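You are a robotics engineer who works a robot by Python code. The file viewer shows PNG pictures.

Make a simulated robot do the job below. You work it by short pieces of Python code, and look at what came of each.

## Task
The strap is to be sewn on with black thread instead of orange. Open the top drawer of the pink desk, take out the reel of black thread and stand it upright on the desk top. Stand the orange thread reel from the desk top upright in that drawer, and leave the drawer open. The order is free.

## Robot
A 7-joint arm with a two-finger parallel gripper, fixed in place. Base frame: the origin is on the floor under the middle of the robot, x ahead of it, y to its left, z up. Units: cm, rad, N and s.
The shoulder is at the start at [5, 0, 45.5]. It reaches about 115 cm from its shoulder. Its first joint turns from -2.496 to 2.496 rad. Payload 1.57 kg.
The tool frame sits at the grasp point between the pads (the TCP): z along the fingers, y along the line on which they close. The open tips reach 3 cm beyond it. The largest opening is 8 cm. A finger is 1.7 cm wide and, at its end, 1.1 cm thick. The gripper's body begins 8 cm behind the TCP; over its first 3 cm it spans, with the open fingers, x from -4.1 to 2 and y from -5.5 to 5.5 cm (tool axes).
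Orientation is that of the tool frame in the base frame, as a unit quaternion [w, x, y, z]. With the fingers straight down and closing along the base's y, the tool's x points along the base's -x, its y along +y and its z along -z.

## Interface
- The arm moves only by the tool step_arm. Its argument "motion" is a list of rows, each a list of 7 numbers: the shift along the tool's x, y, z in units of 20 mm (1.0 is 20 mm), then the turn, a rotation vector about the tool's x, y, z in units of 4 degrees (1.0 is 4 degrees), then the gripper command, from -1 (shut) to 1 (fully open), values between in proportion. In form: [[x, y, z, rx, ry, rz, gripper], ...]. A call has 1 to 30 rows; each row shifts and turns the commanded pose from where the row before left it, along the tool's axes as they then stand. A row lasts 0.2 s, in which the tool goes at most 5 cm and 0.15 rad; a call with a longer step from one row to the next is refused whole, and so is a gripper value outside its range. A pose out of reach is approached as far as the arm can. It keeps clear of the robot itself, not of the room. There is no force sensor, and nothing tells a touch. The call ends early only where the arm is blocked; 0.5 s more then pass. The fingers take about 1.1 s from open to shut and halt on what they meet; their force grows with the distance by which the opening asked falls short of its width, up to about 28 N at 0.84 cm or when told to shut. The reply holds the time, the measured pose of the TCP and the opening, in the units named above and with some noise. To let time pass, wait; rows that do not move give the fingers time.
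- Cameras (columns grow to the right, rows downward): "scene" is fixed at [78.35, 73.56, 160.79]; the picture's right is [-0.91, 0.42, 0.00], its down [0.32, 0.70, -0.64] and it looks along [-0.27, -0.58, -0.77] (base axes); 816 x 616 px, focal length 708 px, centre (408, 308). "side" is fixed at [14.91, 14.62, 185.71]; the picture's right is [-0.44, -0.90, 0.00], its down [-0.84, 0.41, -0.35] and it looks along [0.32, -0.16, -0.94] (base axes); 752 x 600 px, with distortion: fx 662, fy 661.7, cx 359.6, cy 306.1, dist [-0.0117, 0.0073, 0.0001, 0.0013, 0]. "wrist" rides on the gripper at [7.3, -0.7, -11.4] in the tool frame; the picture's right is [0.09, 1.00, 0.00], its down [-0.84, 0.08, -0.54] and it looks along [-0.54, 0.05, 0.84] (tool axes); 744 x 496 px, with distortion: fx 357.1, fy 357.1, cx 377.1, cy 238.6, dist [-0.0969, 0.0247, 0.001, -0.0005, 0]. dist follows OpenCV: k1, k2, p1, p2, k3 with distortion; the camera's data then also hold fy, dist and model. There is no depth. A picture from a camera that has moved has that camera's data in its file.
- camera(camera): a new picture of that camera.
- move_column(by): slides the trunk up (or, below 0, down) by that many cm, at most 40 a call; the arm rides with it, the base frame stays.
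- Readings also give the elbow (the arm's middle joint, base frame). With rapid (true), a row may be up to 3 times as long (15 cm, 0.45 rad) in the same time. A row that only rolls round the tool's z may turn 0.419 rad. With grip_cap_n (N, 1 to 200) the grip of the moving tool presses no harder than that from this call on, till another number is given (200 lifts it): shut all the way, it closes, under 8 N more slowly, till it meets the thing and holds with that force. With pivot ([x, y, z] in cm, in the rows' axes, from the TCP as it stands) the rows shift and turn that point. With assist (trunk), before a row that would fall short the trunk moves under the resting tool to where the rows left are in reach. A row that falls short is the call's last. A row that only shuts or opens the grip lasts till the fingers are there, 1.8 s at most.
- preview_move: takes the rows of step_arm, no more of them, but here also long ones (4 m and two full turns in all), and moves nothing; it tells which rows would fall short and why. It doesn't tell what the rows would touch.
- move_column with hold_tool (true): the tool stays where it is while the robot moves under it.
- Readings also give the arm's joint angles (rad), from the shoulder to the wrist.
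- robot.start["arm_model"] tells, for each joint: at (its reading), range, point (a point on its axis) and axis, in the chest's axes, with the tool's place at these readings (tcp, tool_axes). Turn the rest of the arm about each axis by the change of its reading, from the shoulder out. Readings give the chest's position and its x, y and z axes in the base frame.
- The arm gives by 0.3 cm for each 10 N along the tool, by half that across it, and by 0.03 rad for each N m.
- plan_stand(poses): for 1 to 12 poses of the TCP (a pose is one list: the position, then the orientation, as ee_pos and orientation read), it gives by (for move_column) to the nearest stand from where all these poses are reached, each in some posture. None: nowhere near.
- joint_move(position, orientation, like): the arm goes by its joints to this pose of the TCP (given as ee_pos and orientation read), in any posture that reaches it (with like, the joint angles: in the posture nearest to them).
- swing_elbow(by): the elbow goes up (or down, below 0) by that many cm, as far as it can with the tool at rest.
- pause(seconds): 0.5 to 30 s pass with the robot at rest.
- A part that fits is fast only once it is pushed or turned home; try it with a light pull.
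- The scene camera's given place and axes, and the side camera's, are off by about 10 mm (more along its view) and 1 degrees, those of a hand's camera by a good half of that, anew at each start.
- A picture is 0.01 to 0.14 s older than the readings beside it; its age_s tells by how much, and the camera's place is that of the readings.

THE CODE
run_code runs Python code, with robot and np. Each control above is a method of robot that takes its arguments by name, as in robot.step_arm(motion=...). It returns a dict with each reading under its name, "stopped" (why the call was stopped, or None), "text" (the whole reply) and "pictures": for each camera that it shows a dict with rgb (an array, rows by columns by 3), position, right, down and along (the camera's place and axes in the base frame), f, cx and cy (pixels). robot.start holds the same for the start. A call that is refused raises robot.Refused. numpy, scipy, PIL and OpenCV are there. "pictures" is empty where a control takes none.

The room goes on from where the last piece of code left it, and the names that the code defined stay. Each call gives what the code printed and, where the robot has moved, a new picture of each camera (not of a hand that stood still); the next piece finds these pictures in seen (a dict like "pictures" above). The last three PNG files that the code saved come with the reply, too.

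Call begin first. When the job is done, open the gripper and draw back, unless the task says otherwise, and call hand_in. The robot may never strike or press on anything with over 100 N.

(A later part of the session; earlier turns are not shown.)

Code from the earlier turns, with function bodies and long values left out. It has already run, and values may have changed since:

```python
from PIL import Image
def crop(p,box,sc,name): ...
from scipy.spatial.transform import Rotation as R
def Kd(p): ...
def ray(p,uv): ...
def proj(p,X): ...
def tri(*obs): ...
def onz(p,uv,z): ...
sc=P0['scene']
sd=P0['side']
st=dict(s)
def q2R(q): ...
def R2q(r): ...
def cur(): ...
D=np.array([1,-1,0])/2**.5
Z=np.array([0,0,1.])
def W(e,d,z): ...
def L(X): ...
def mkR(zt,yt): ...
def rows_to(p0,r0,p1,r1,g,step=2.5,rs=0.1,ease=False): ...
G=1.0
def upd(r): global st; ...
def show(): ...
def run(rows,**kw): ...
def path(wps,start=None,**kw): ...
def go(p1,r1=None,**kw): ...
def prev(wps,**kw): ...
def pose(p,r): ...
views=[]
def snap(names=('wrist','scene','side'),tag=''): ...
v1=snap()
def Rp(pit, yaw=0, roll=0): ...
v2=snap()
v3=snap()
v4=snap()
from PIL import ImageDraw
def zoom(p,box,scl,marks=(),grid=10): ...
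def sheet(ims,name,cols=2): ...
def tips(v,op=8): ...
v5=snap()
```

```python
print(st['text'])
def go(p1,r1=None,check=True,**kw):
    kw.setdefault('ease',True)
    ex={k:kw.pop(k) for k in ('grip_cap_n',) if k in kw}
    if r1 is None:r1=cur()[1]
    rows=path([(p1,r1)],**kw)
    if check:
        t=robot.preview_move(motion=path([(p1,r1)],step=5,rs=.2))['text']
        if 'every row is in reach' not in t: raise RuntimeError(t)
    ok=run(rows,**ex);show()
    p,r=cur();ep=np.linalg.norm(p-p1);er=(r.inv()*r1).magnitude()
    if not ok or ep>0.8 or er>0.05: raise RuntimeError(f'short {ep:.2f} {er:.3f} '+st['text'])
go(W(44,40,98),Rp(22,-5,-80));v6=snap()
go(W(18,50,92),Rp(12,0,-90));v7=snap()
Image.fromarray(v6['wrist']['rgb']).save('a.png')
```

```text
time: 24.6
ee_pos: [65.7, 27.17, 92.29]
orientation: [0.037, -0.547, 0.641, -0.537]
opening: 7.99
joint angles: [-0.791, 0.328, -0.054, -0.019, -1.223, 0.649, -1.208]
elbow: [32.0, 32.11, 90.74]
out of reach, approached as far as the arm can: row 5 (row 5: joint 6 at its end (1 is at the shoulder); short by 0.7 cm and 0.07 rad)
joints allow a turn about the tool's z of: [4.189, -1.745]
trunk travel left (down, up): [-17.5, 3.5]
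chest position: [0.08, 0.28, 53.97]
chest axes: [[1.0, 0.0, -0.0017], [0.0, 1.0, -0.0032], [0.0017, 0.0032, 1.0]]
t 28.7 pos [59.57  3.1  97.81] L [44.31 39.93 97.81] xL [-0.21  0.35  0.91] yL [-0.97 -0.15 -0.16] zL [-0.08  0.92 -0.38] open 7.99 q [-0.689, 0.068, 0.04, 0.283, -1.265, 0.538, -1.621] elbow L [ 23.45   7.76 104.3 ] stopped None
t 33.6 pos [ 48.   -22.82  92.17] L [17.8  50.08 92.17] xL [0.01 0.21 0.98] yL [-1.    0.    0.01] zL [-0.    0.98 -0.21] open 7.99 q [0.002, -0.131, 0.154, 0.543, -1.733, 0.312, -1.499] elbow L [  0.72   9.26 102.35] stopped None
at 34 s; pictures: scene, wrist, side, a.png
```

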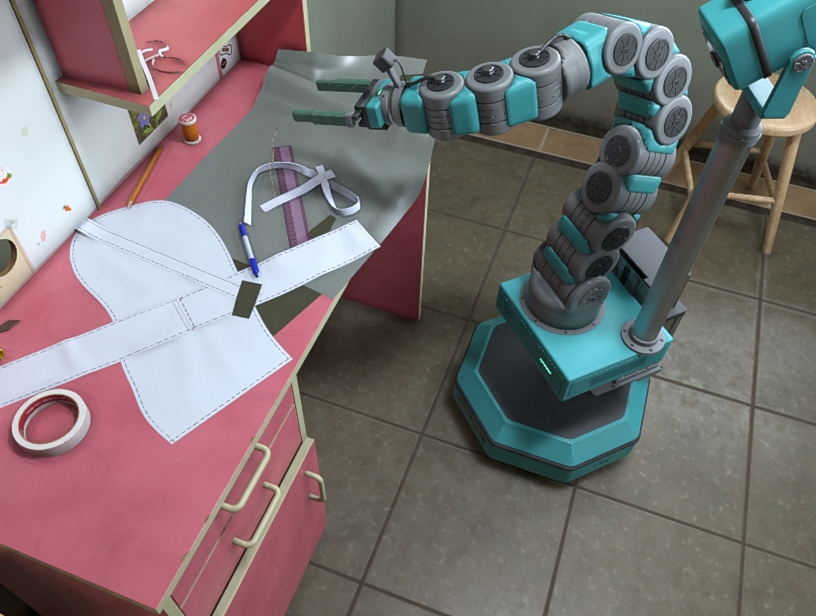

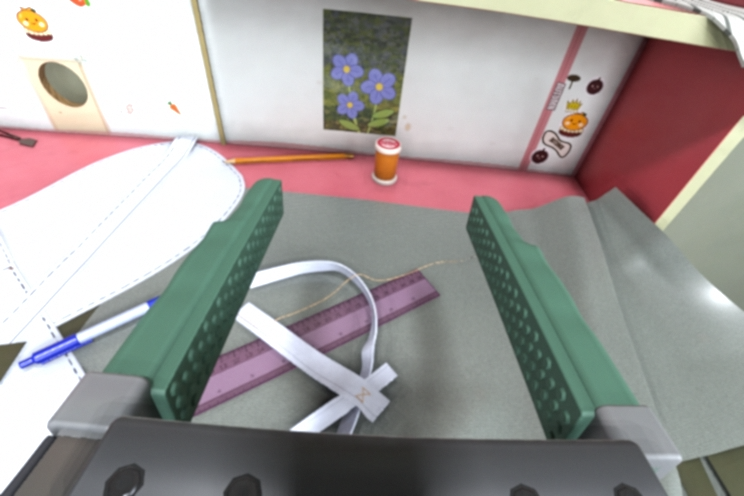

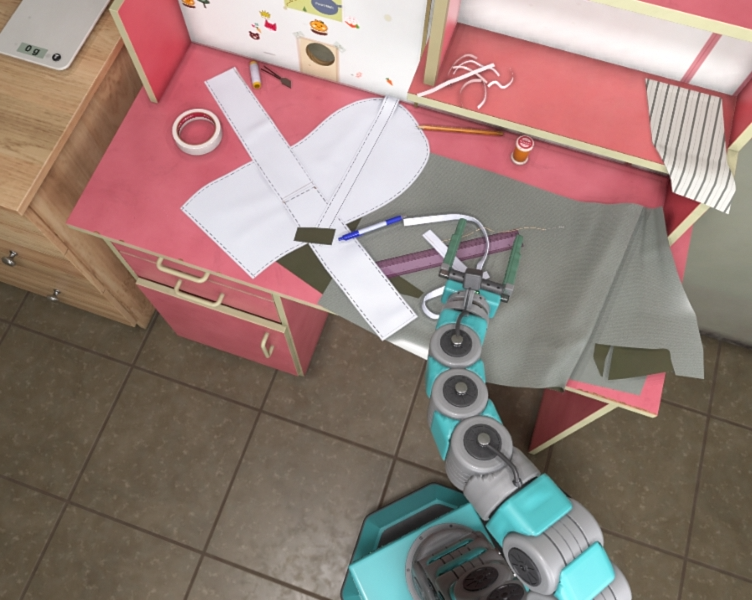

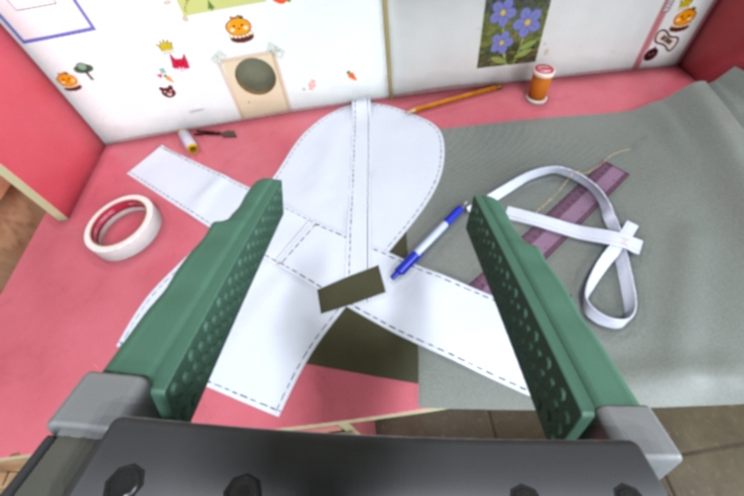

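```python
F={
'deskc':{'sc':(158.3,609),'sd':(66.6,224),3:(397,345),4:(556,228),5:(302,363),1:(282,335)},
'cloth1':{'sc':(172,443.6),'sd':(180.4,207.8),3:(308,158),4:(339,160),5:(380,203),6:(118,346)},
'cloth2':{'sc':(292,358.3),'sd':(253,278.3),5:(564,122),6:(278,416)},
'strapA':{'sd':(205,82),5:(298,124),6:(127,173)},
'strapB':{'sd':(236,67),5:(306,91),6:(162,145)},
'pat1':{'sc':(250,318),'sd':(297,227),6:(318,290)},
'pat2':{'sc':(242,281),'sd':(335,229),6:(378,265)},
'pat3':{'sc':(262,284),'sd':(332,245),6:(385,291)},
'reel':{'sc':(186.6,117),'sd':(525,142),6:(544,68),7:(389,143)},
'ruler':{'sc':(290,145),'sd':(523,246),6:(629,174),7:(439,294)},
'h1L':{1:(361,172),3:(430,178),4:(431,76)},
'h1R':{1:(368,50),3:(417,62),4:(319,15),0:(468,412)},
'h2L':{'sc':(233.3,539.5),'sd':(180,280),1:(493,171),2:(505,140),3:(532,126)},
'h2R':{'sc':(263.8,483.5),'sd':(222,294),1:(519,64),3:(541,20),0:(447,311)},
'pump':{1:(207,131),3:(193,176),4:(322,245),5:(220,88),6:(68,81)},
'carrot':{'sc':(67,208),'sd':(388,81),4:(102,140),6:(351,75),7:(174,107)},
'rectA':{1:(175,141),3:(164,198),4:(320,275),5:(183,77),6:(94,29)},
'rectB':{1:(165,86),3:(132,148),4:(272,265),5:(211,25)},
'doorc':{'sc':(313.5,439.5),'sd':(283,331),5:(641,215),0:(373,203)},
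'hutchc':{1:(110,181),2:(108,148),3:(133,267),4:(336,337),5:(119,117)},
'flower':{'sc':(143,120),6:(502,43),7:(349,104)},
}
def pic(k): return sc if k=='sc' else sd if k=='sd' else views[k]['wrist']
def showF(names,fn,cams=None,X=None):
    ims=[]
    for n in names:
        row=[]
        for k,uv in F[n].items():
            c=np.round(uv).astype(int)
            im=zoom(pic(k),(c[0]-12,c[1]-12,c[0]+13,c[1]+13),8,[uv],grid=0)
            ImageDraw.Draw(im).text((2,2),f'{n} {k} {uv}',fill='blue');row.append(im)
        ims+=row+[Image.new('RGB',(200,200))]*(6-len(row))
    sheet(ims,fn,6)
N=list(F)
showF(N[:7],'a.png');showF(N[7:14],'b.png');showF(N[14:],'c.png')
```

```text
at 34 s; pictures: a.png, b.png, c.png
```

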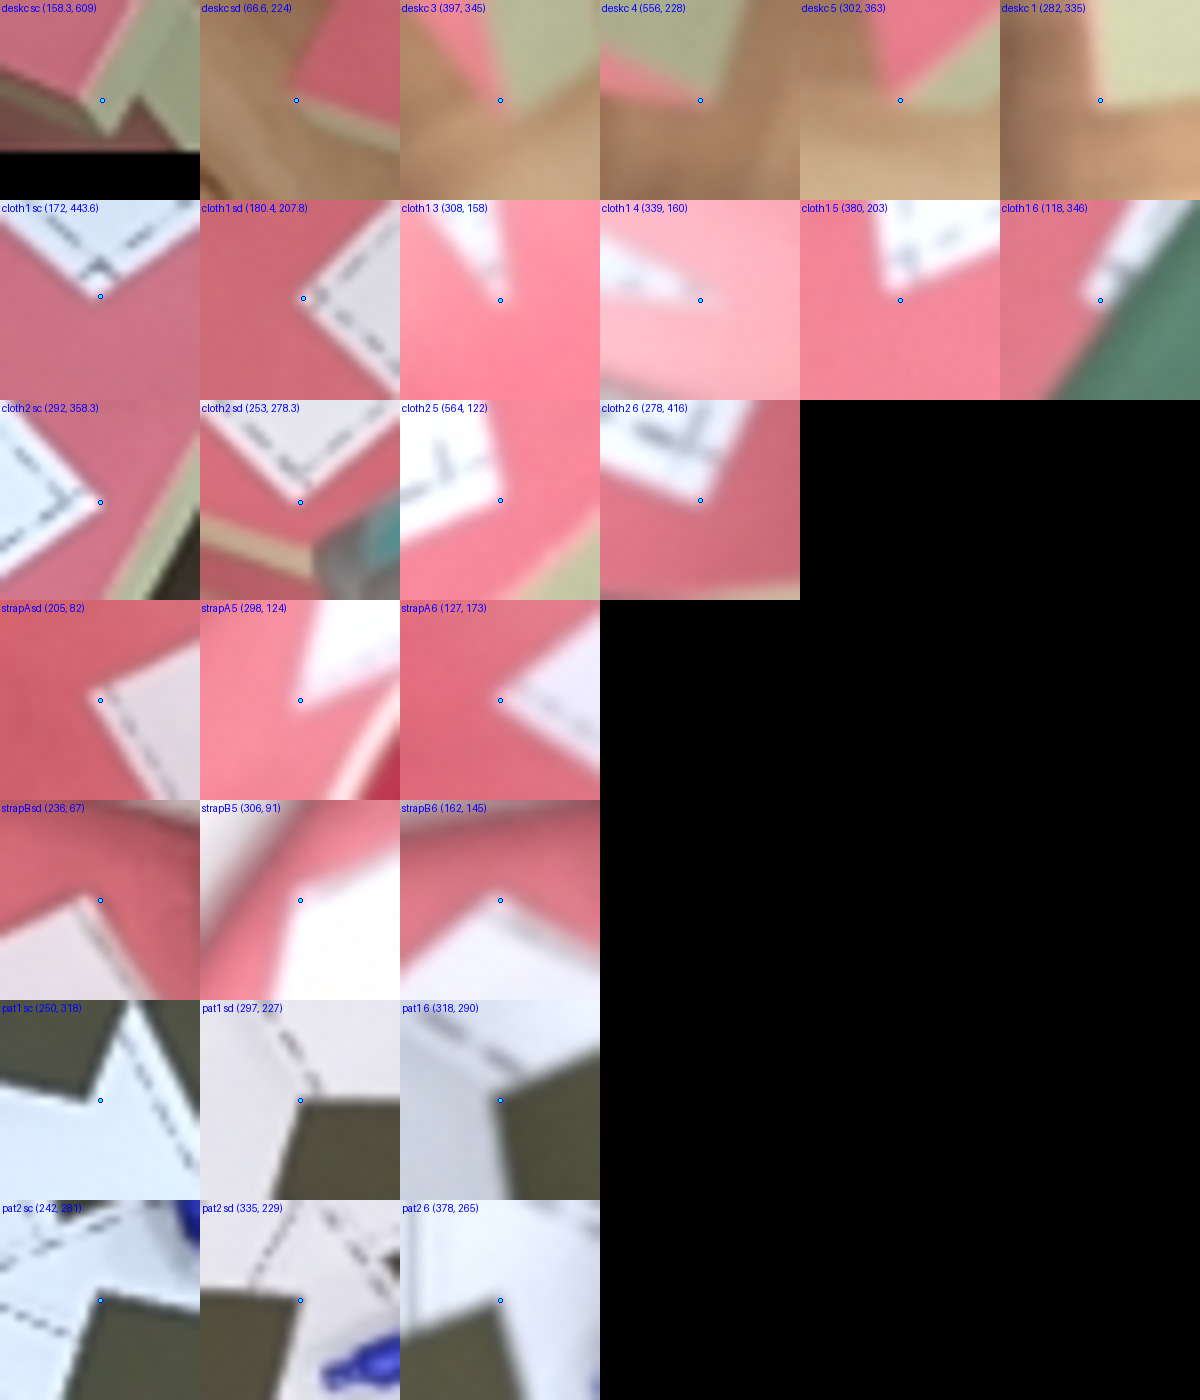

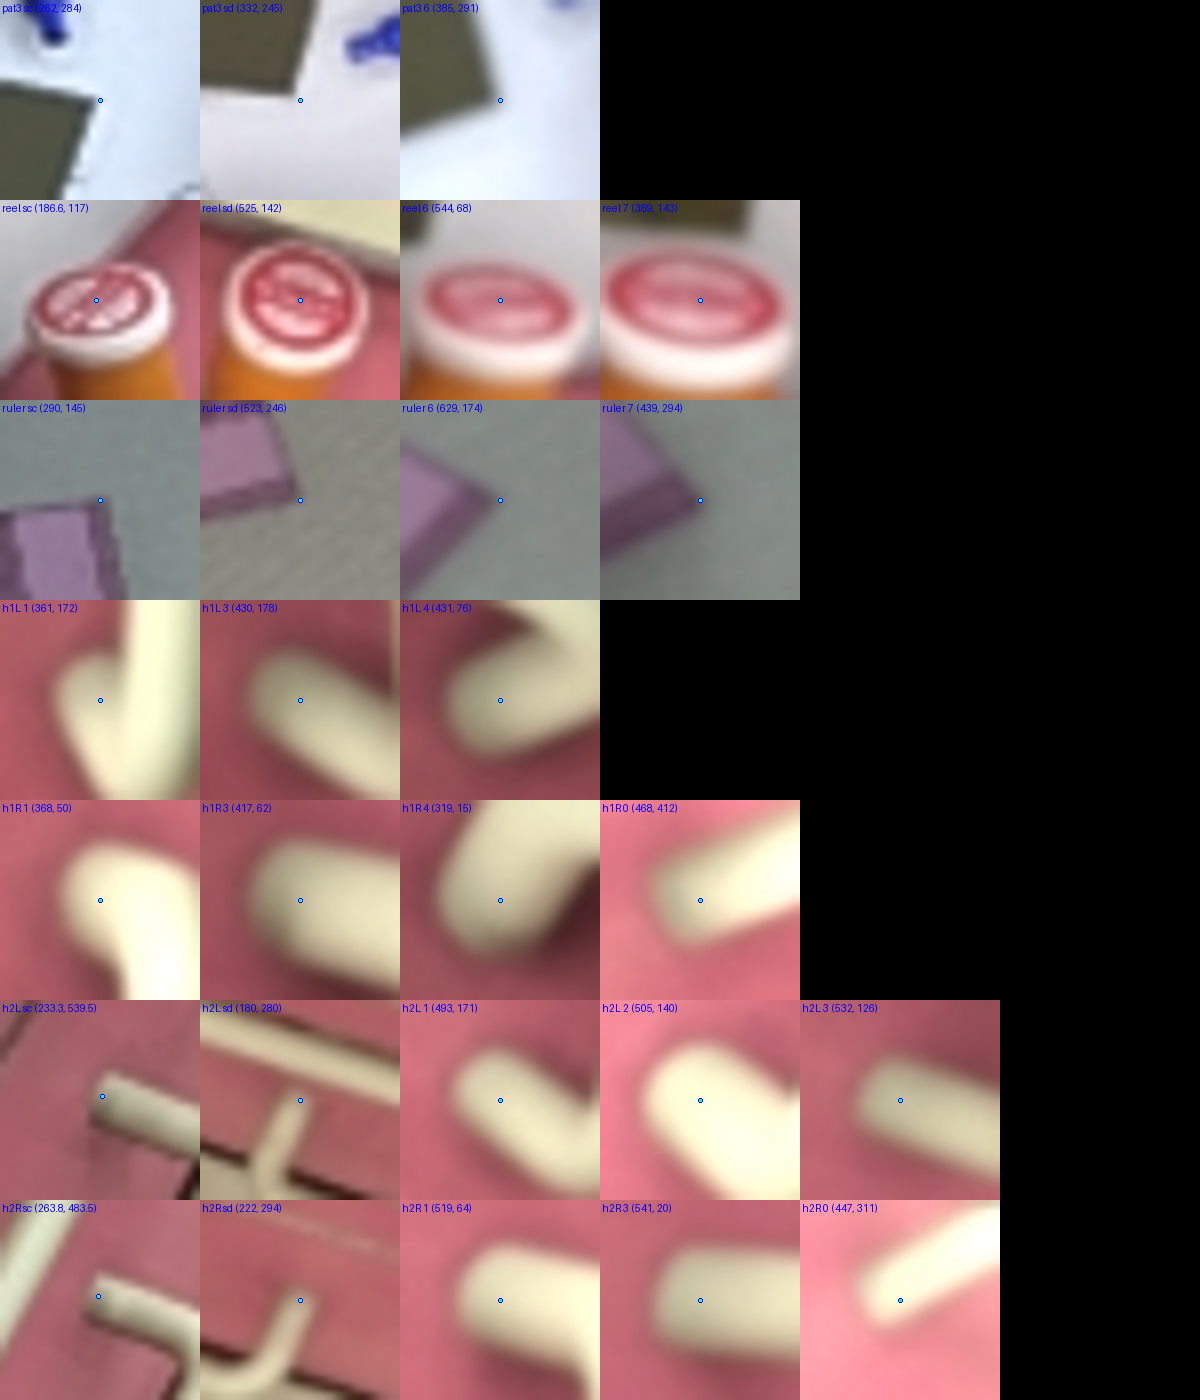

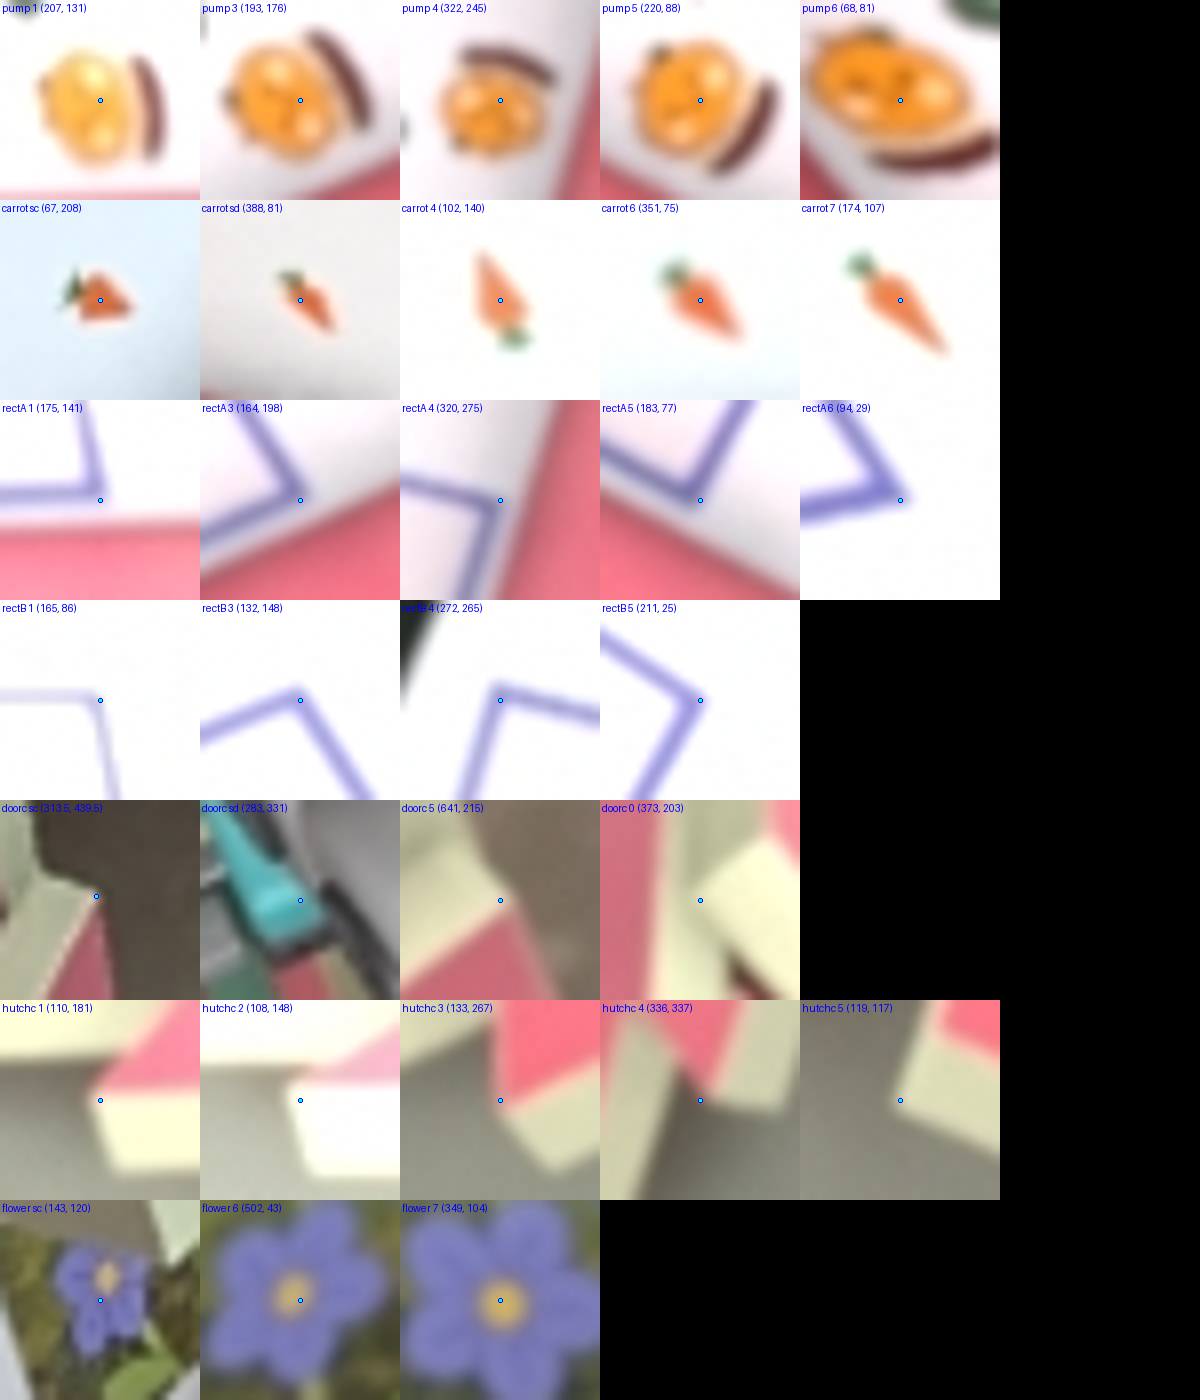

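```python
from scipy.optimize import least_squares
F['deskc']={'sc':(156,609),'sd':(65.5,223),3:(398.5,347.5),4:(557.5,229),5:(301,363.5),1:(282,336.5)}
F['cloth1']={'sc':(171.5,443.8),'sd':(179.8,207.8),3:(308.7,158.5),4:(341,160.5),5:(378.7,202.5)}
F['strapA']={'sd':(203.5,81),5:(297.7,125),6:(126.3,173)}
F['strapB']={'sd':(234.5,66.3),5:(305.7,90),6:(161.5,144.3)}
F['pat1']={'sc':(231,314),'sd':(297,226.7),6:(316.8,289.5)}; del F['pat1']['sc']
F['pat2']={'sc':(242,279.7),'sd':(335,228.5),6:(378,264.5)}
F['pat3']={'sc':(261.5,283.7),'sd':(331,244.5),6:(384.7,291.3)}
F['reel']={'sc':(186.3,117.2),'sd':(524.6,141.8),6:(543.8,68.4),7:(388.1,142.8)}
F['ruler']={'sc':(290.7,144.8),'sd':(523,245.8),6:(628.8,174),7:(439.5,294.2)}
F['pump']={1:(206,132),3:(191.3,176),4:(321,246.2),5:(218.6,87.7),6:(66.8,79.5)}
F['rectA']={1:(174.3,140),3:(163.7,197),4:(318.8,275.8),5:(182,76.3),6:(93,28)}
F['rectB']={1:(164.2,85.6),3:(131.7,147.8),4:(272,264.2),5:(210.3,25.2)}
F['doorc']={'sc':(313.5,439.2),5:(642.3,215.3)}
F['hutchc']={1:(108.8,180.3),2:(106.5,146.3),3:(133,268.5),4:(337,337),5:(123,107)}
F['flower']={'sc':(143.8,117),6:(501,42.3),7:(349.2,104.4)}
N=list(F)
# fingertip observations: (view,cam,sign y,sign x,uv)
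TO=[(0,'scene',-1,-1,(354.3,308)),(0,'scene',-1,1,(363.5,305)),
(1,'scene',1,-1,(342.5,519)),(1,'scene',1,1,(347.5,509)),
(2,'scene',1,-1,(292,557)),(2,'scene',1,1,(296.5,546.5)),
(3,'scene',1,1,(324.5,461)),(3,'scene',1,-1,(320.5,469.5)),
(1,'side',1,1,(155.3,341.3)),(1,'side',1,-1,(147,338)),(2,'side',1,1,(153.3,316.8)),(2,'side',1,-1,(145.5,314)),
(4,'side',1,1,(127.5,301)),(4,'side',1,-1,(123,294))]
WT=[(-1,-1,(283,212.7)),(-1,1,(280.7,179.7)),(1,-1,(465.7,226.5)),(1,1,(473.7,195))]
def corr(p,c):
    M=np.array([p['right'],p['down'],p['along']]).T
    M=R.from_matrix(M).as_matrix()
    M2=M@R.from_rotvec(c[3:6]).as_matrix();q=dict(p)
    q['position']=np.array(p['position'])+M@c[:3];q['right'],q['down'],q['along']=M2.T;return q
def unpack(x):
    nv=len(views0)
    return x[:6],x[6:12],x[12:18],x[18:21],x[21:21+6*nv].reshape(nv,6),x[21+6*nv:].reshape(-1,3)
views0=list(views)
def res(x):
    cs,cd,cw,ft,dv,X=unpack(x)
    C={'sc':corr(sc,cs),'sd':corr(sd,cd)}
    for i,v in enumerate(views0):C[i]=corr(corr(v['wrist'],cw),dv[i])
    out=[]
    for n,P in zip(N,X):
        for k,uv in F[n].items():out+=list((proj(C[k],P)[0]-uv)/.7)
    for i,cam,sy,sx,uv in TO:
        p,r=views0[i]['pose'];out+=list((proj(C['sc' if cam=='scene' else 'sd'],p+r.apply([sx*ft[0],sy*ft[1],ft[2]]))[0]-uv)/1.2)
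    p,r=views0[1]['pose'];cc=corr(views0[1]['wrist'],cw)
    for sy,sx,uv in WT:out+=list((proj(cc,p+r.apply([sx*ft[0],sy*ft[1],ft[2]]))[0]-uv)/1.)
    sg=np.array([1,1,1.5,.017,.017,.017])
    out+=list(cs/sg)+list(cd/sg)+list(cw/sg/.55)+list((ft-[.85,4,3])/[.05,.1,.1])+list((dv/[.05,.05,.05,.002,.002,.002]).ravel())
    return np.array(out)
X0=np.array([tri(*[(pic(k),uv) for k,uv in F[n].items()])[0] for n in N])
x0=np.r_[np.zeros(18),.85,4,3,np.zeros(6*len(views0)),X0.ravel()]
sol=least_squares(res,x0,loss='soft_l1',x_scale='jac')
cs,cd,cw,ft,dv,X=unpack(sol.x)
print(np.sqrt(np.mean(sol.fun**2)),np.abs(sol.fun).max())
for c in (cs,cd,cw):print(c[:3],np.degrees(c[3:]))
print(ft);print(dv[:,:3],np.degrees(dv[:,3:]))
for n,P in zip(N,X):print(n,P,L(P))
print(sol.fun[:220])
```

```text
5.89694448769227 96.43565014787637
[ 0.06 -0.57 -0.16] [-0.67  1.07 -0.87]
[-0.37 -0.51  0.52] [-0.09 -0.18 -0.25]
[ 0.16 -0.08  0.67] [ 0.13 -0.4   0.18]
[0.8  4.06 2.89]
[[-0.   -0.   -0.  ]
 [-0.   -0.02  0.02]
 [ 0.03  0.   -0.01]
 [-0.01  0.02  0.02]
 [-0.02 -0.    0.02]
 [-0.    0.02 -0.02]
 [ 0.01  0.01 -0.02]
 [-0.01  0.01 -0.  ]] [[ 0.01 -0.02 -0.  ]
 [ 0.11  0.1   0.17]
 [ 0.01  0.07  0.04]
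 [-0.12 -0.09  0.02]
 [-0.01  0.03 -0.12]
 [-0.08 -0.06 -0.02]
 [ 0.02 -0.01 -0.02]
 [-0.02 -0.05 -0.02]]
deskc [92.79 39.32 73.96] [93.41 37.81 73.96]
cloth1 [86.21 18.61 74.08] [74.12 47.79 74.08]
cloth2 [66.71 11.79 74.03] [55.51 38.84 74.03]
strapA [111.75   3.87  74.26] [81.75 76.28 74.26]
strapB [112.25  -3.21  74.57] [77.1  81.64 74.57]
pat1 [72.84  0.17 73.92] [51.63 51.38 73.92]
pat2 [69.16 -6.06 74.3 ] [44.61 53.19 74.3 ]
pat3 [66.52 -3.93 74.3 ] [44.26 49.81 74.3 ]
reel [ 67.74 -45.1   79.2 ] [16.   79.79 79.2 ]
ruler [ 50.76 -35.95  74.19] [10.47 61.32 74.19]
h1L [82.97 25.71 66.02] [76.85 40.49 66.02]
h1R [76.09 18.57 66.03] [66.93 40.68 66.03]
h2L [83.18 25.65 52.51] [76.96 40.68 52.51]
h2R [76.08 18.61 52.59] [66.96 40.64 52.59]
pump [121.1    0.89  86.23] [86.25 85.   86.23]
carrot [ 91.63 -28.44  79.09] [44.68 84.9  79.09]
rectA [124.94   0.44  92.56] [88.66 88.03 92.56]
rectB [115.09  -5.18  92.19] [77.72 85.05 92.19]
doorc [65.1   9.62 44.37] [52.84 39.23 44.37]
hutchc [111.14  14.11  98.67] [88.57 68.62 98.67]
flower [ 75.1  -45.03  81.31] [21.26 84.94 81.31]
[ -0.39   0.07   0.13   0.13   0.15   0.31  -0.25  -0.5    0.11   0.64  -0.51  -0.25  -0.    -1.01   0.38   0.16   0.1    0.11   2.     0.2    0.27
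  -0.5    0.02   0.02  -0.67  -0.05  -0.07  -0.05   0.32  -0.01   0.44   0.53  -0.43   0.56   0.1   -0.44  -0.02   0.14   0.26   0.14  -0.12  -0.36
  -0.03  -0.04   0.03   0.01  -0.27  -0.31   0.25  -0.    -0.15   0.35  -0.04   0.08  -0.3   -0.1    0.23  -0.03  -0.08  -0.01  -0.14  -0.15   0.17
   0.13   0.02  -0.01  -0.02   0.06   0.03  -0.57   0.16   0.14  -0.02   0.11  -0.22   0.73   0.2   -0.38  -0.33  -0.02   0.64   0.38   0.03   0.22
  -1.15   0.05   0.12   0.25   1.01   0.65  -0.2   -0.2   -1.06  -0.69   0.78   0.13  -0.46   0.17   0.84   0.39  -0.25  -0.28   0.01  -0.22  -0.35
   0.33  -0.3   -0.44  -0.1   -0.38   0.29   0.76   0.06   0.87   0.97   0.36   0.31  -0.52   0.06  -0.23   1.01  -0.04   0.51   0.21   0.27   0.15
  -0.38   0.17   3.69  -0.39  -0.39  -1.98   0.21  -1.14  -5.15  -5.28 -96.44   1.43   0.12   0.07   0.07   0.21  -0.14   0.13   0.14  -0.18  -0.49
  -0.33   0.2    0.37   0.27  -0.21  -0.08  -0.18  -0.12  -0.27  -0.12  -0.01  -0.42   0.65   0.02   0.29   0.07  -0.13   0.04  -0.05  -0.04   0.12
  -0.21   0.11  -0.38  -0.19  -0.8   -0.3   -0.21  -0.28   0.12   0.     1.07   0.63   0.23   0.24  -0.33  -0.16   0.27   0.45  -0.97  -0.3   -0.36
   0.01  -0.05   0.33   0.35   0.36  -0.07   0.     0.25  -0.57  -0.03   0.18  -0.05  -0.39   0.06  -0.57  -0.11  -0.69   1.1   -0.9   -0.37  -0.51
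   0.35  -0.09  -0.19  -0.25   0.29  -0.14   0.81   0.24  -0.75   0.34]
at 34 s; pictures: none, as the robot has not moved
```

```python
F['rectB'][6]=F['rectA'].pop(6)
sol=least_squares(res,sol.x,loss='soft_l1',x_scale='jac')
cs,cd,cw,ft,dv,X=unpack(sol.x)
print(np.sqrt(np.mean(sol.fun**2)),np.abs(sol.fun).max())
for c in (cs,cd,cw):print(c[:3],np.degrees(c[3:]))
for n,P in zip(N,X):print(n,L(P))
CC={'scene':cs,'side':cd,'wrist':cw}
def C(v,n='wrist'): return corr(v[n],CC[n])
SC=corr(sc,cs);SD=corr(sd,cd)
def ond(p,uv,d):
    o,v=ray(p,uv);return o+v*(d-o@D)/(v@D)
print('bar scene',[L(onz(SC,uv,66.0)) for uv in [(244,497),(263,461)]])
print('bar side',[L(onz(SD,uv,66.0)) for uv in [(168,271),(194,279)]])
print('drawer front corners',L(ond(C(v1),(299,287),40.6)),L(ond(C(v1),(417,274),40.6)),L(ond(C(v5),(586,137),40.6)),L(ond(C(v5),(604,174),40.6)))
print('desk edge',[L(onz(SC,uv,74)) for uv in [(156,609),(293,372),(330,305),(447,92)]])
print('shelf',L(tri((SC,(149.5,106)),(SD,(408,93)))[0]))
bar=[W(e,37.7,66.0) for e in np.linspace(68,76,5)]
sheet([zoom(C(v),(280,0,520,220),3,proj(C(v),bar),20) for v in (v1,v2,v3,v4)],'a.png')
```

```text
0.4116261163516764 2.0949620388807944
[ 0.05 -0.55 -0.11] [-0.67  1.08 -0.87]
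[-0.32 -0.42  0.55] [-0.05 -0.21 -0.24]
[ 0.16 -0.11  0.68] [ 0.07 -0.4   0.19]
deskc [93.4  37.79 73.98]
cloth1 [74.13 47.77 74.09]
cloth2 [55.52 38.84 74.01]
strapA [81.84 76.39 74.16]
strapB [77.18 81.76 74.45]
pat1 [51.62 51.36 73.98]
pat2 [44.62 53.19 74.29]
pat3 [44.26 49.82 74.28]
reel [16.   79.79 79.17]
ruler [10.47 61.31 74.17]
h1L [76.84 40.46 66.04]
h1R [66.94 40.68 66.03]
h2L [76.96 40.67 52.55]
h2R [66.97 40.64 52.61]
pump [86.26 84.97 86.22]
carrot [44.68 84.9  79.07]
rectA [87.58 84.61 92.16]
rectB [77.67 84.78 92.13]
doorc [52.85 39.2  44.39]
hutchc [88.51 68.46 98.62]
flower [21.26 84.94 81.28]
bar scene [array([74.73, 37.79, 66.  ]), array([68.79, 37.91, 66.  ])]
bar side [array([74.33, 37.59, 66.  ]), array([68.77, 37.7 , 66.  ])]
drawer front corners [89.57 40.6  71.87] [89.4  40.6  58.78] [54.02 40.6  67.34] [54.23 40.6  58.91]
desk edge [array([93.4 , 37.76, 74.  ]), array([57.65, 37.62, 74.  ]), array([44.06, 37.83, 74.  ]), array([-17.95,  38.87,  74.  ])]
shelf [36.82 68.46 98.22]
at 34 s; pictures: a.png
```

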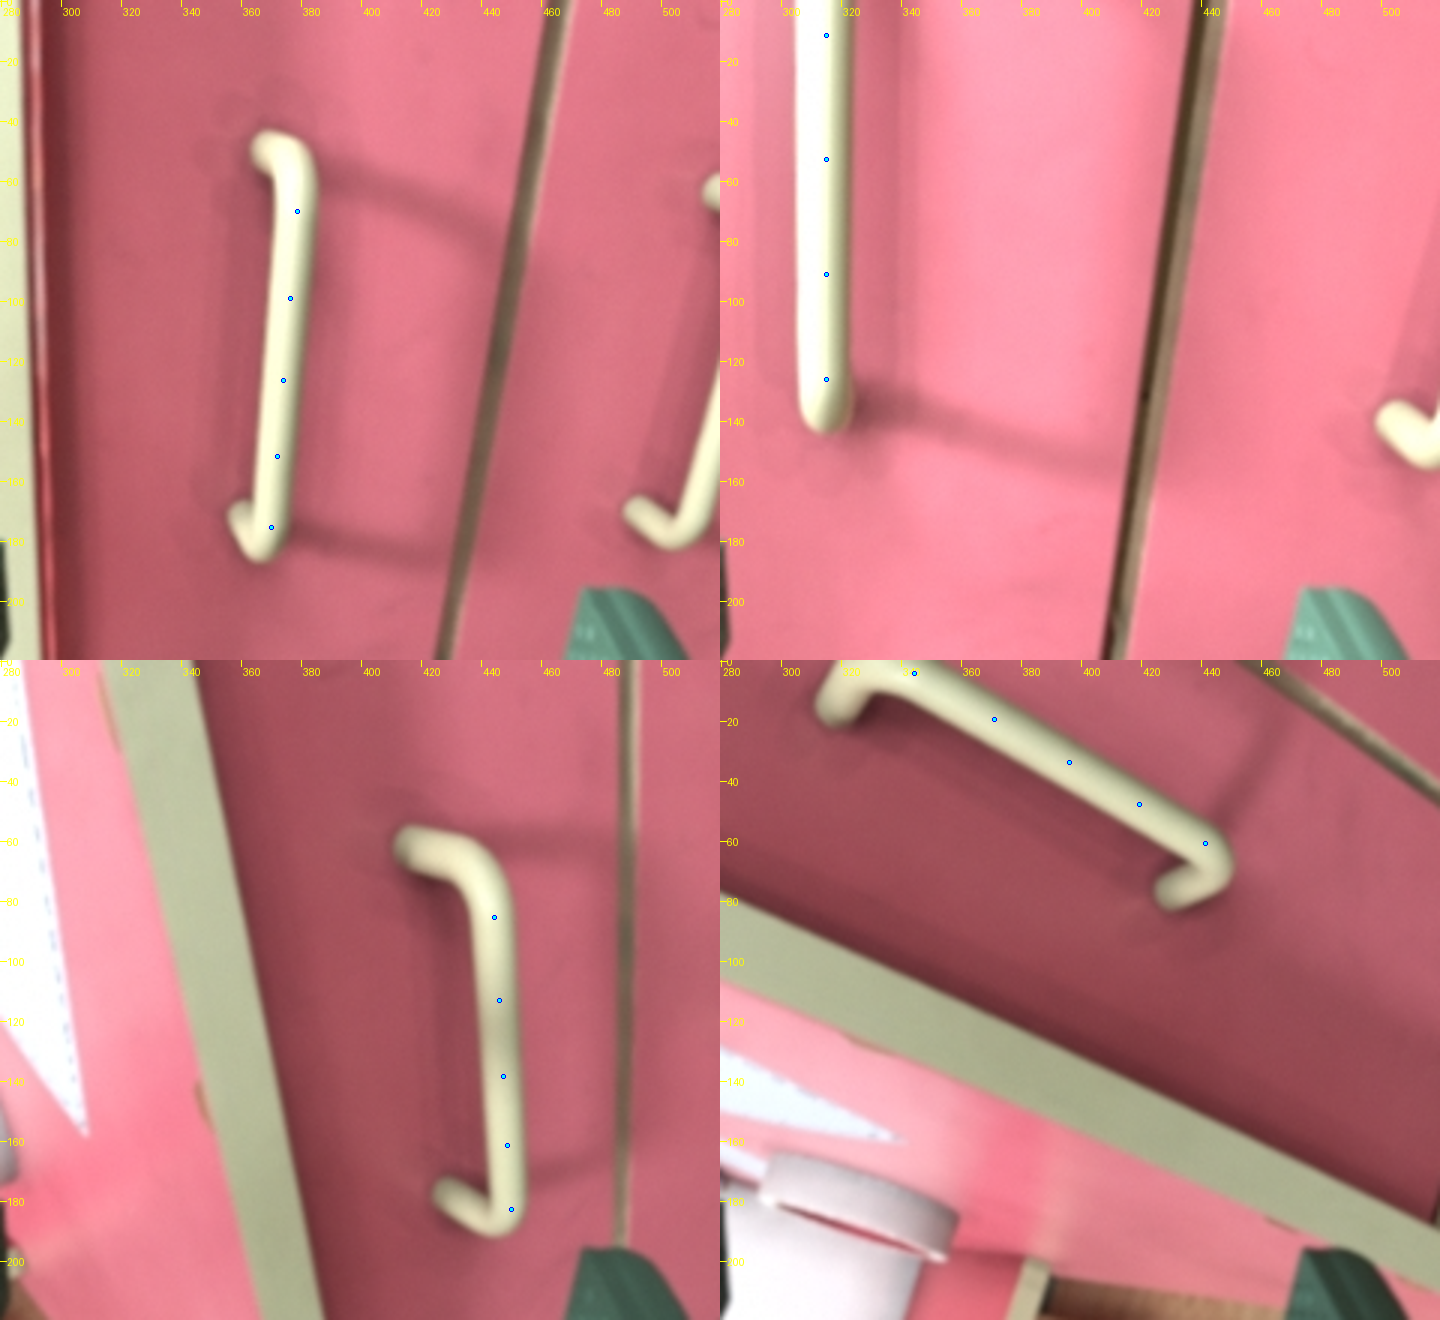

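```python
go(W(44,32,98),Rp(35,5,-45))
go(W(66,24,82),Rp(30,5,0))
Rh=Rp(15);zt=Rh.apply([0,0,1])
BAR=W(71.9,37.7,66.0)
go(BAR-zt*9,Rh)
prev([(BAR-zt*1.0,Rh),(BAR-zt*1.0-D*32,Rh),(BAR-zt*8-D*32,Rh)],step=3)
v8=snap()
```

```text
t 38.9 pos [53.71  8.57 98.05] L [44.04 31.92 98.05] xL [-0.67  0.46  0.58] yL [-0.74 -0.34 -0.58] zL [ 0.07  0.82 -0.57] open 7.99 q [-0.826, 0.038, 0.045, 0.26, -1.073, 0.576, -1.182] elbow L [ 19.34   5.35 106.71] stopped None
t 43.2 pos [63.72 29.62 82.29] L [66.   24.11 82.29] xL [-1.    0.09 -0.  ] yL [-0.04 -0.5  -0.87] zL [ 0.08  0.86 -0.5 ] open 7.99 q [-0.752, 0.223, -0.091, 0.188, -0.909, 0.55, -0.11] elbow L [39.89 -0.69 94.77] stopped None
t 45.9 pos [71.36 30.28 68.09] L [71.87 29.05 68.09] xL [-1.   -0.   -0.01] yL [ 0.01 -0.26 -0.96] zL [ 0.    0.96 -0.26] open 7.99 q [-0.653, 0.326, -0.148, 0.199, -1.124, 0.527, 0.243] elbow L [48.78  0.56 82.11] stopped None
17 would fall short: row 17 (row 17: joint 6 at its end (1 is at the shoulder); short by 1.6 cm and 0.0 rad; no clear posture reaches the last pose from here; it does with the tool turned by [-0.192, -0.192, 0.0] rad about the base axes; with assist the robot looks for a place from which the rows are in reach)
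at 46 s; pictures: scene, wrist, side
```

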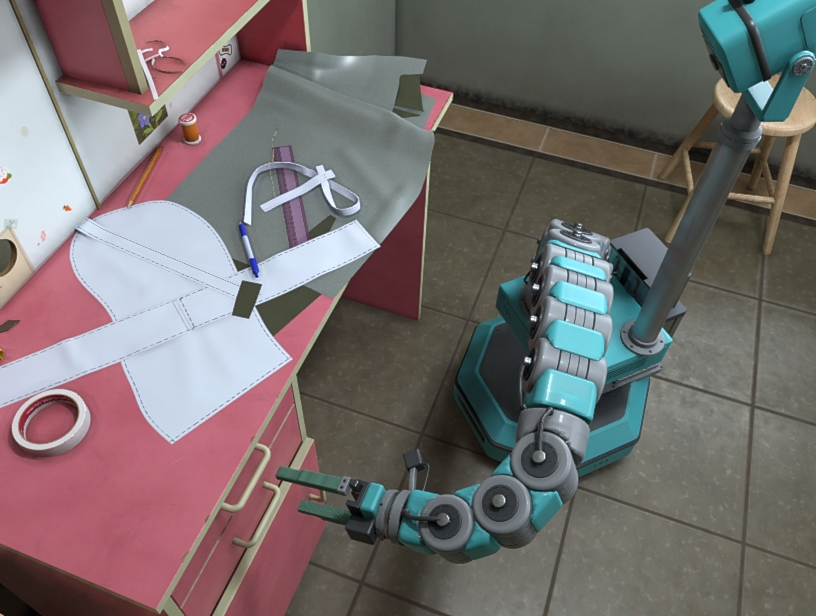

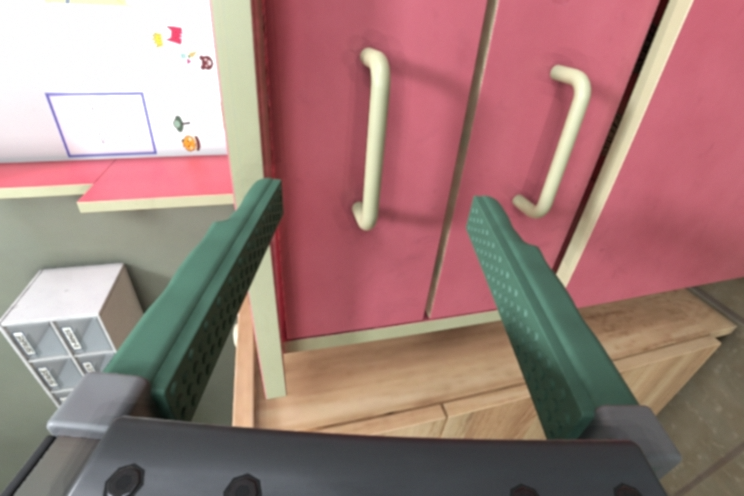

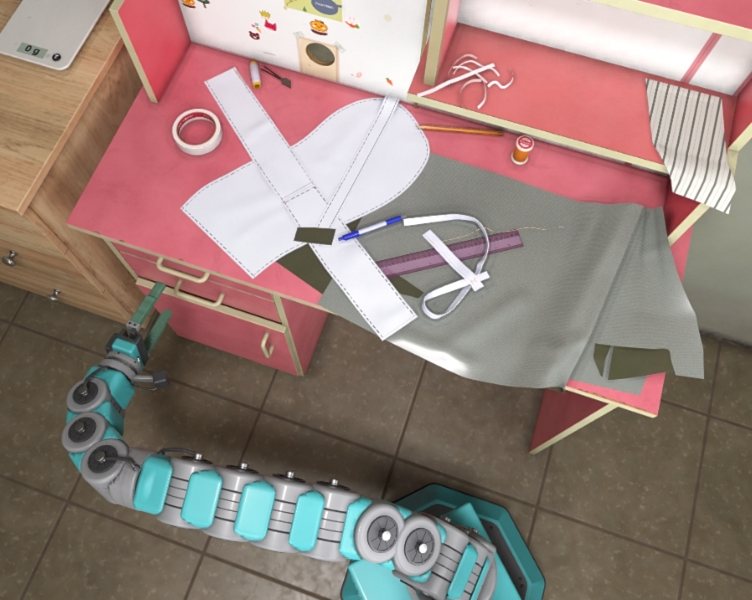

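```python
def grip(g,n=1,**kw):
    global G
    G=g;run([[0,0,0,0,0,0,g]]*n,**kw);show()
Rh=Rp(12)*R.from_rotvec([0,np.radians(-10),0]);zt=Rh.apply([0,0,1]);print(L(zt))
grip(-0.2)
go(BAR-zt*6,Rh)
prev([(BAR-zt*1.3,Rh),(BAR-zt*1.3-D*32,Rh),(BAR-zt*7-D*32,Rh)],step=3)
go(BAR-zt*1.3,Rh,step=1.0)
v9=snap()
sheet([zoom(C(v9),(260,100,500,340),3,proj(C(v9),bar),20),zoom(C(v9,'scene'),(200,420,320,540),6,[],20)],'a.png')
```

```text
[ 0.17  0.96 -0.2 ]
t 47.1 pos [71.28 30.36 68.13] L [71.87 28.93 68.13] xL [-1.  0. -0.] yL [ 0.   -0.26 -0.96] zL [ 0.    0.96 -0.26] open 3.13 q [-0.654, 0.326, -0.148, 0.201, -1.124, 0.527, 0.241] elbow L [48.61  0.28 81.92] stopped None
t 49.0 pos [72.68 27.5  67.45] L [70.84 31.95 67.45] xL [-0.99  0.17 -0.04] yL [ 0.   -0.21 -0.98] zL [ 0.17  0.96 -0.2 ] open 3.13 q [-0.564, 0.272, -0.201, 0.297, -1.185, 0.424, 0.461] elbow L [45.57  1.33 83.63] stopped None
15 every row is in reach
t 51.2 pos [76.61 25.11 66.09] L [71.93 36.42 66.09] xL [-0.99  0.17 -0.04] yL [ 0.   -0.21 -0.98] zL [ 0.17  0.96 -0.2 ] open 3.13 q [-0.49, 0.291, -0.197, 0.283, -1.23, 0.408, 0.456] elbow L [46.9   4.96 82.13] stopped None
at 51 s; pictures: scene, wrist, side, a.png
```

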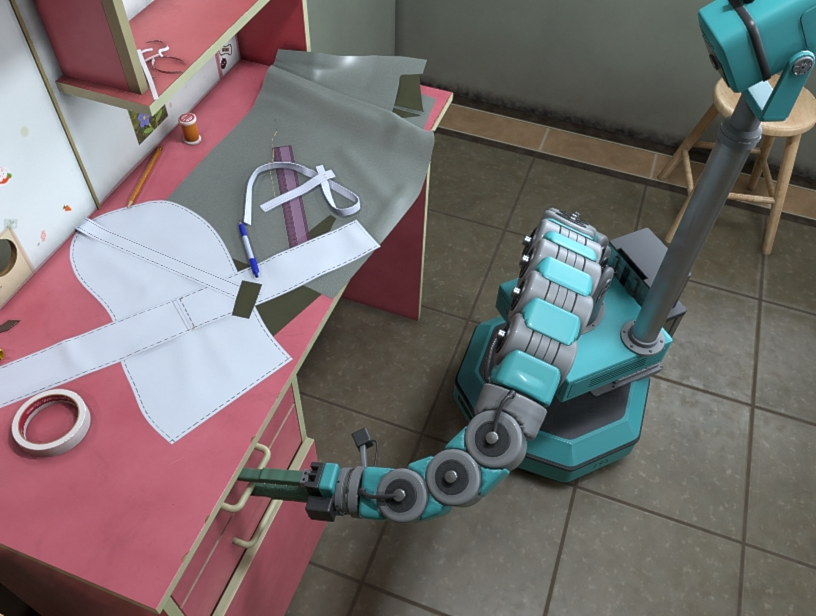

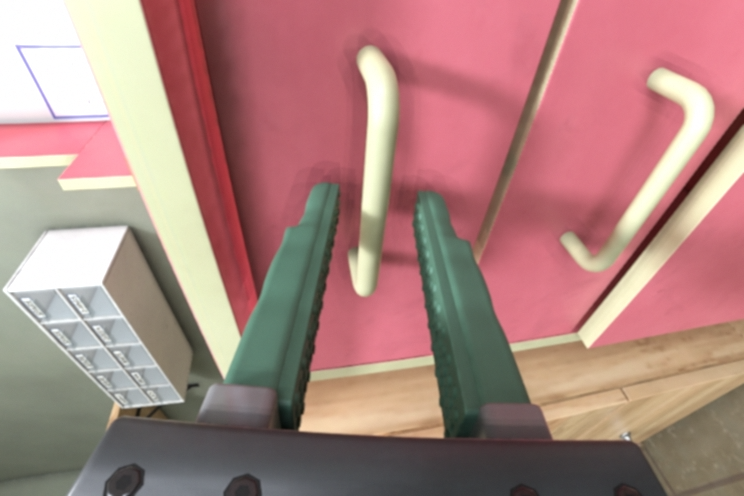

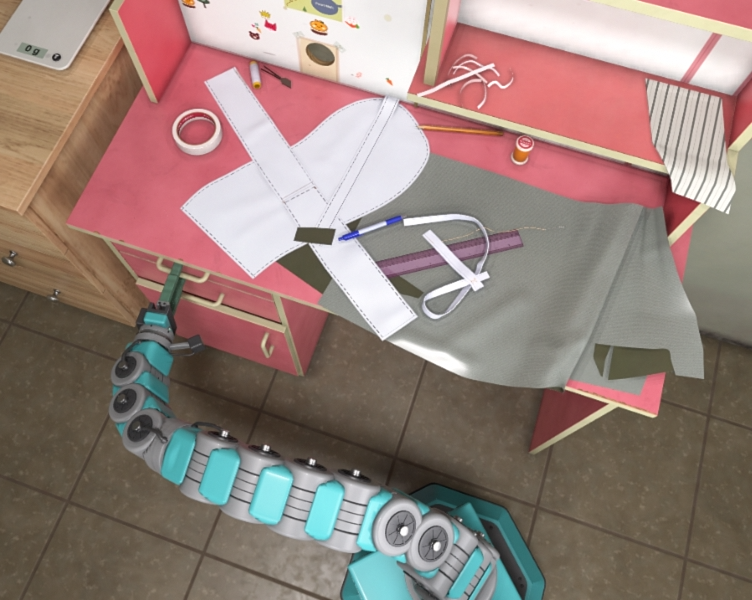

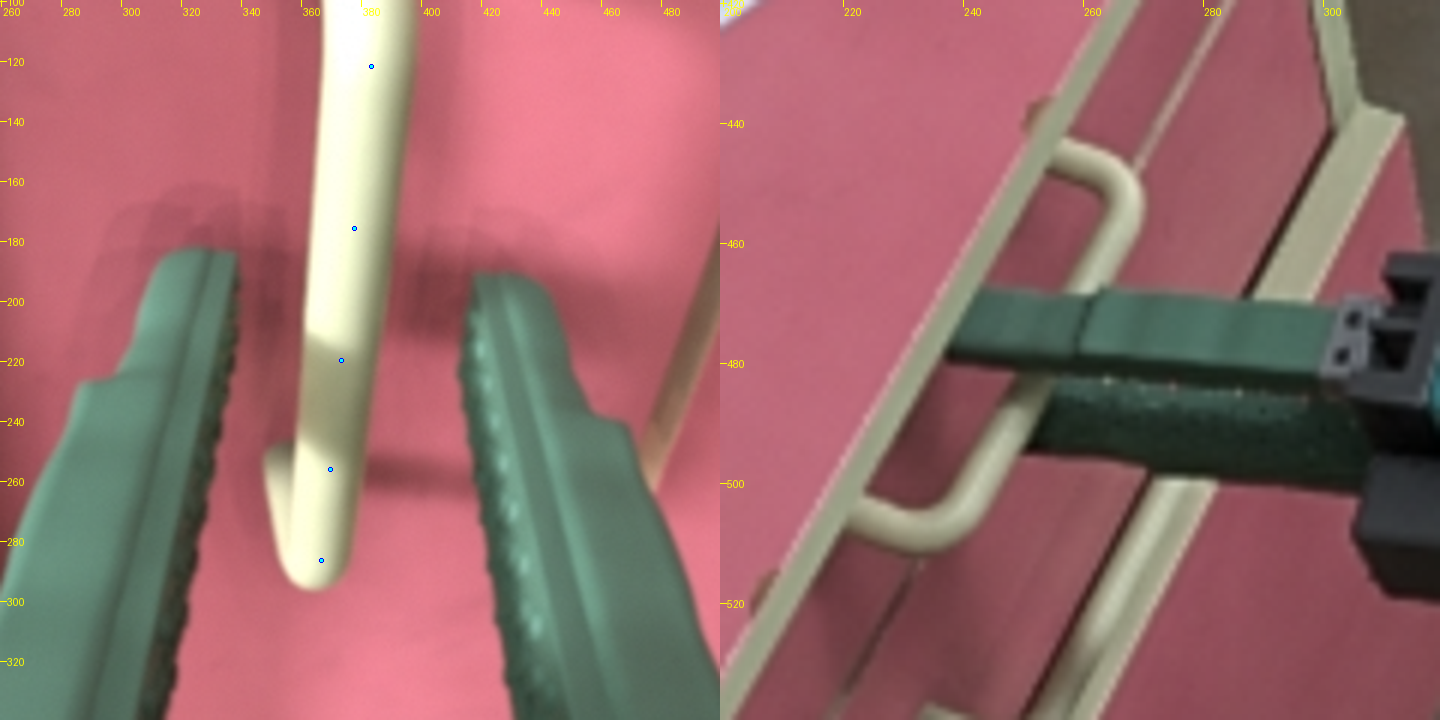

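```python
grip(-1)
PG=BAR-zt*1.3
go(PG-D*5,Rh,step=0.8)
v10=snap()
```

```text
t 52.2 pos [76.66 25.02 66.32] L [71.9  36.51 66.32] xL [-0.99  0.17 -0.03] yL [-0.   -0.2  -0.98] zL [ 0.17  0.96 -0.2 ] open 0.98 q [-0.49, 0.291, -0.195, 0.283, -1.232, 0.408, 0.452] elbow L [47.04  5.47 82.26] stopped None
t 54.7 pos [72.97 28.75 66.25] L [71.93 31.27 66.25] xL [-0.98  0.17 -0.04] yL [-0.   -0.21 -0.98] zL [ 0.18  0.96 -0.2 ] open 0.98 q [-0.553, 0.283, -0.216, 0.288, -1.168, 0.428, 0.464] elbow L [46.08  1.01 82.4 ] stopped None
at 55 s; pictures: scene, wrist, side
```

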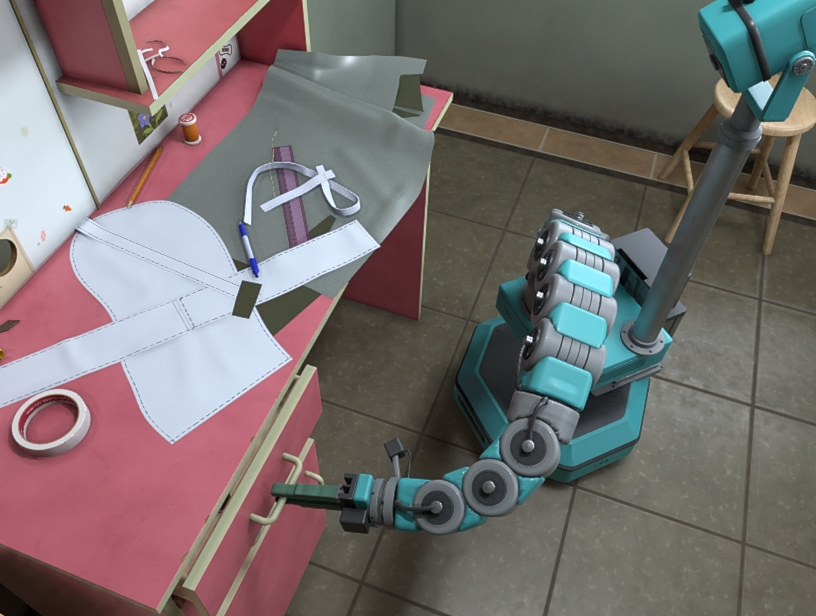

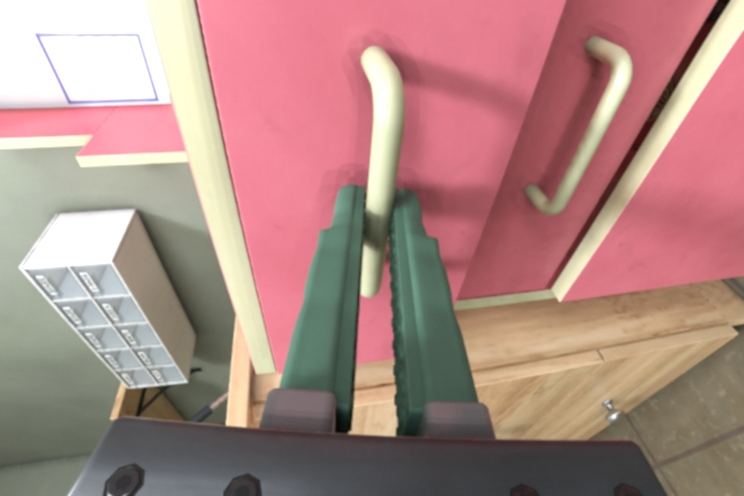

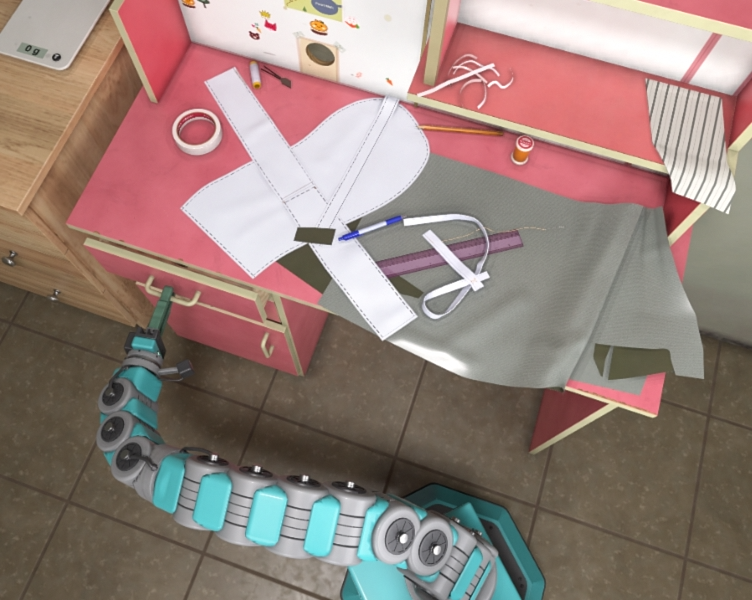

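```python
go(PG-D*13,Rh,step=1.0)
go(PG-D*20,Rh,step=1.0)
v11=snap()
```

```text
t 57.5 pos [67.3  34.24 66.21] L [71.8  23.38 66.21] xL [-0.98  0.18 -0.04] yL [ 0.   -0.21 -0.98] zL [ 0.19  0.96 -0.2 ] open 0.98 q [-0.644, 0.281, -0.246, 0.283, -1.075, 0.463, 0.461] elbow L [45.41 -4.19 82.45] stopped None
t 60.2 pos [62.42 38.97 66.3 ] L [71.69 16.58 66.3 ] xL [-0.99  0.17 -0.04] yL [-0.   -0.22 -0.98] zL [ 0.17  0.96 -0.21] open 0.98 q [-0.693, 0.297, -0.286, 0.255, -0.977, 0.508, 0.438] elbow L [45.04 -8.58 82.05] stopped None
at 60 s; pictures: scene, wrist, side
```

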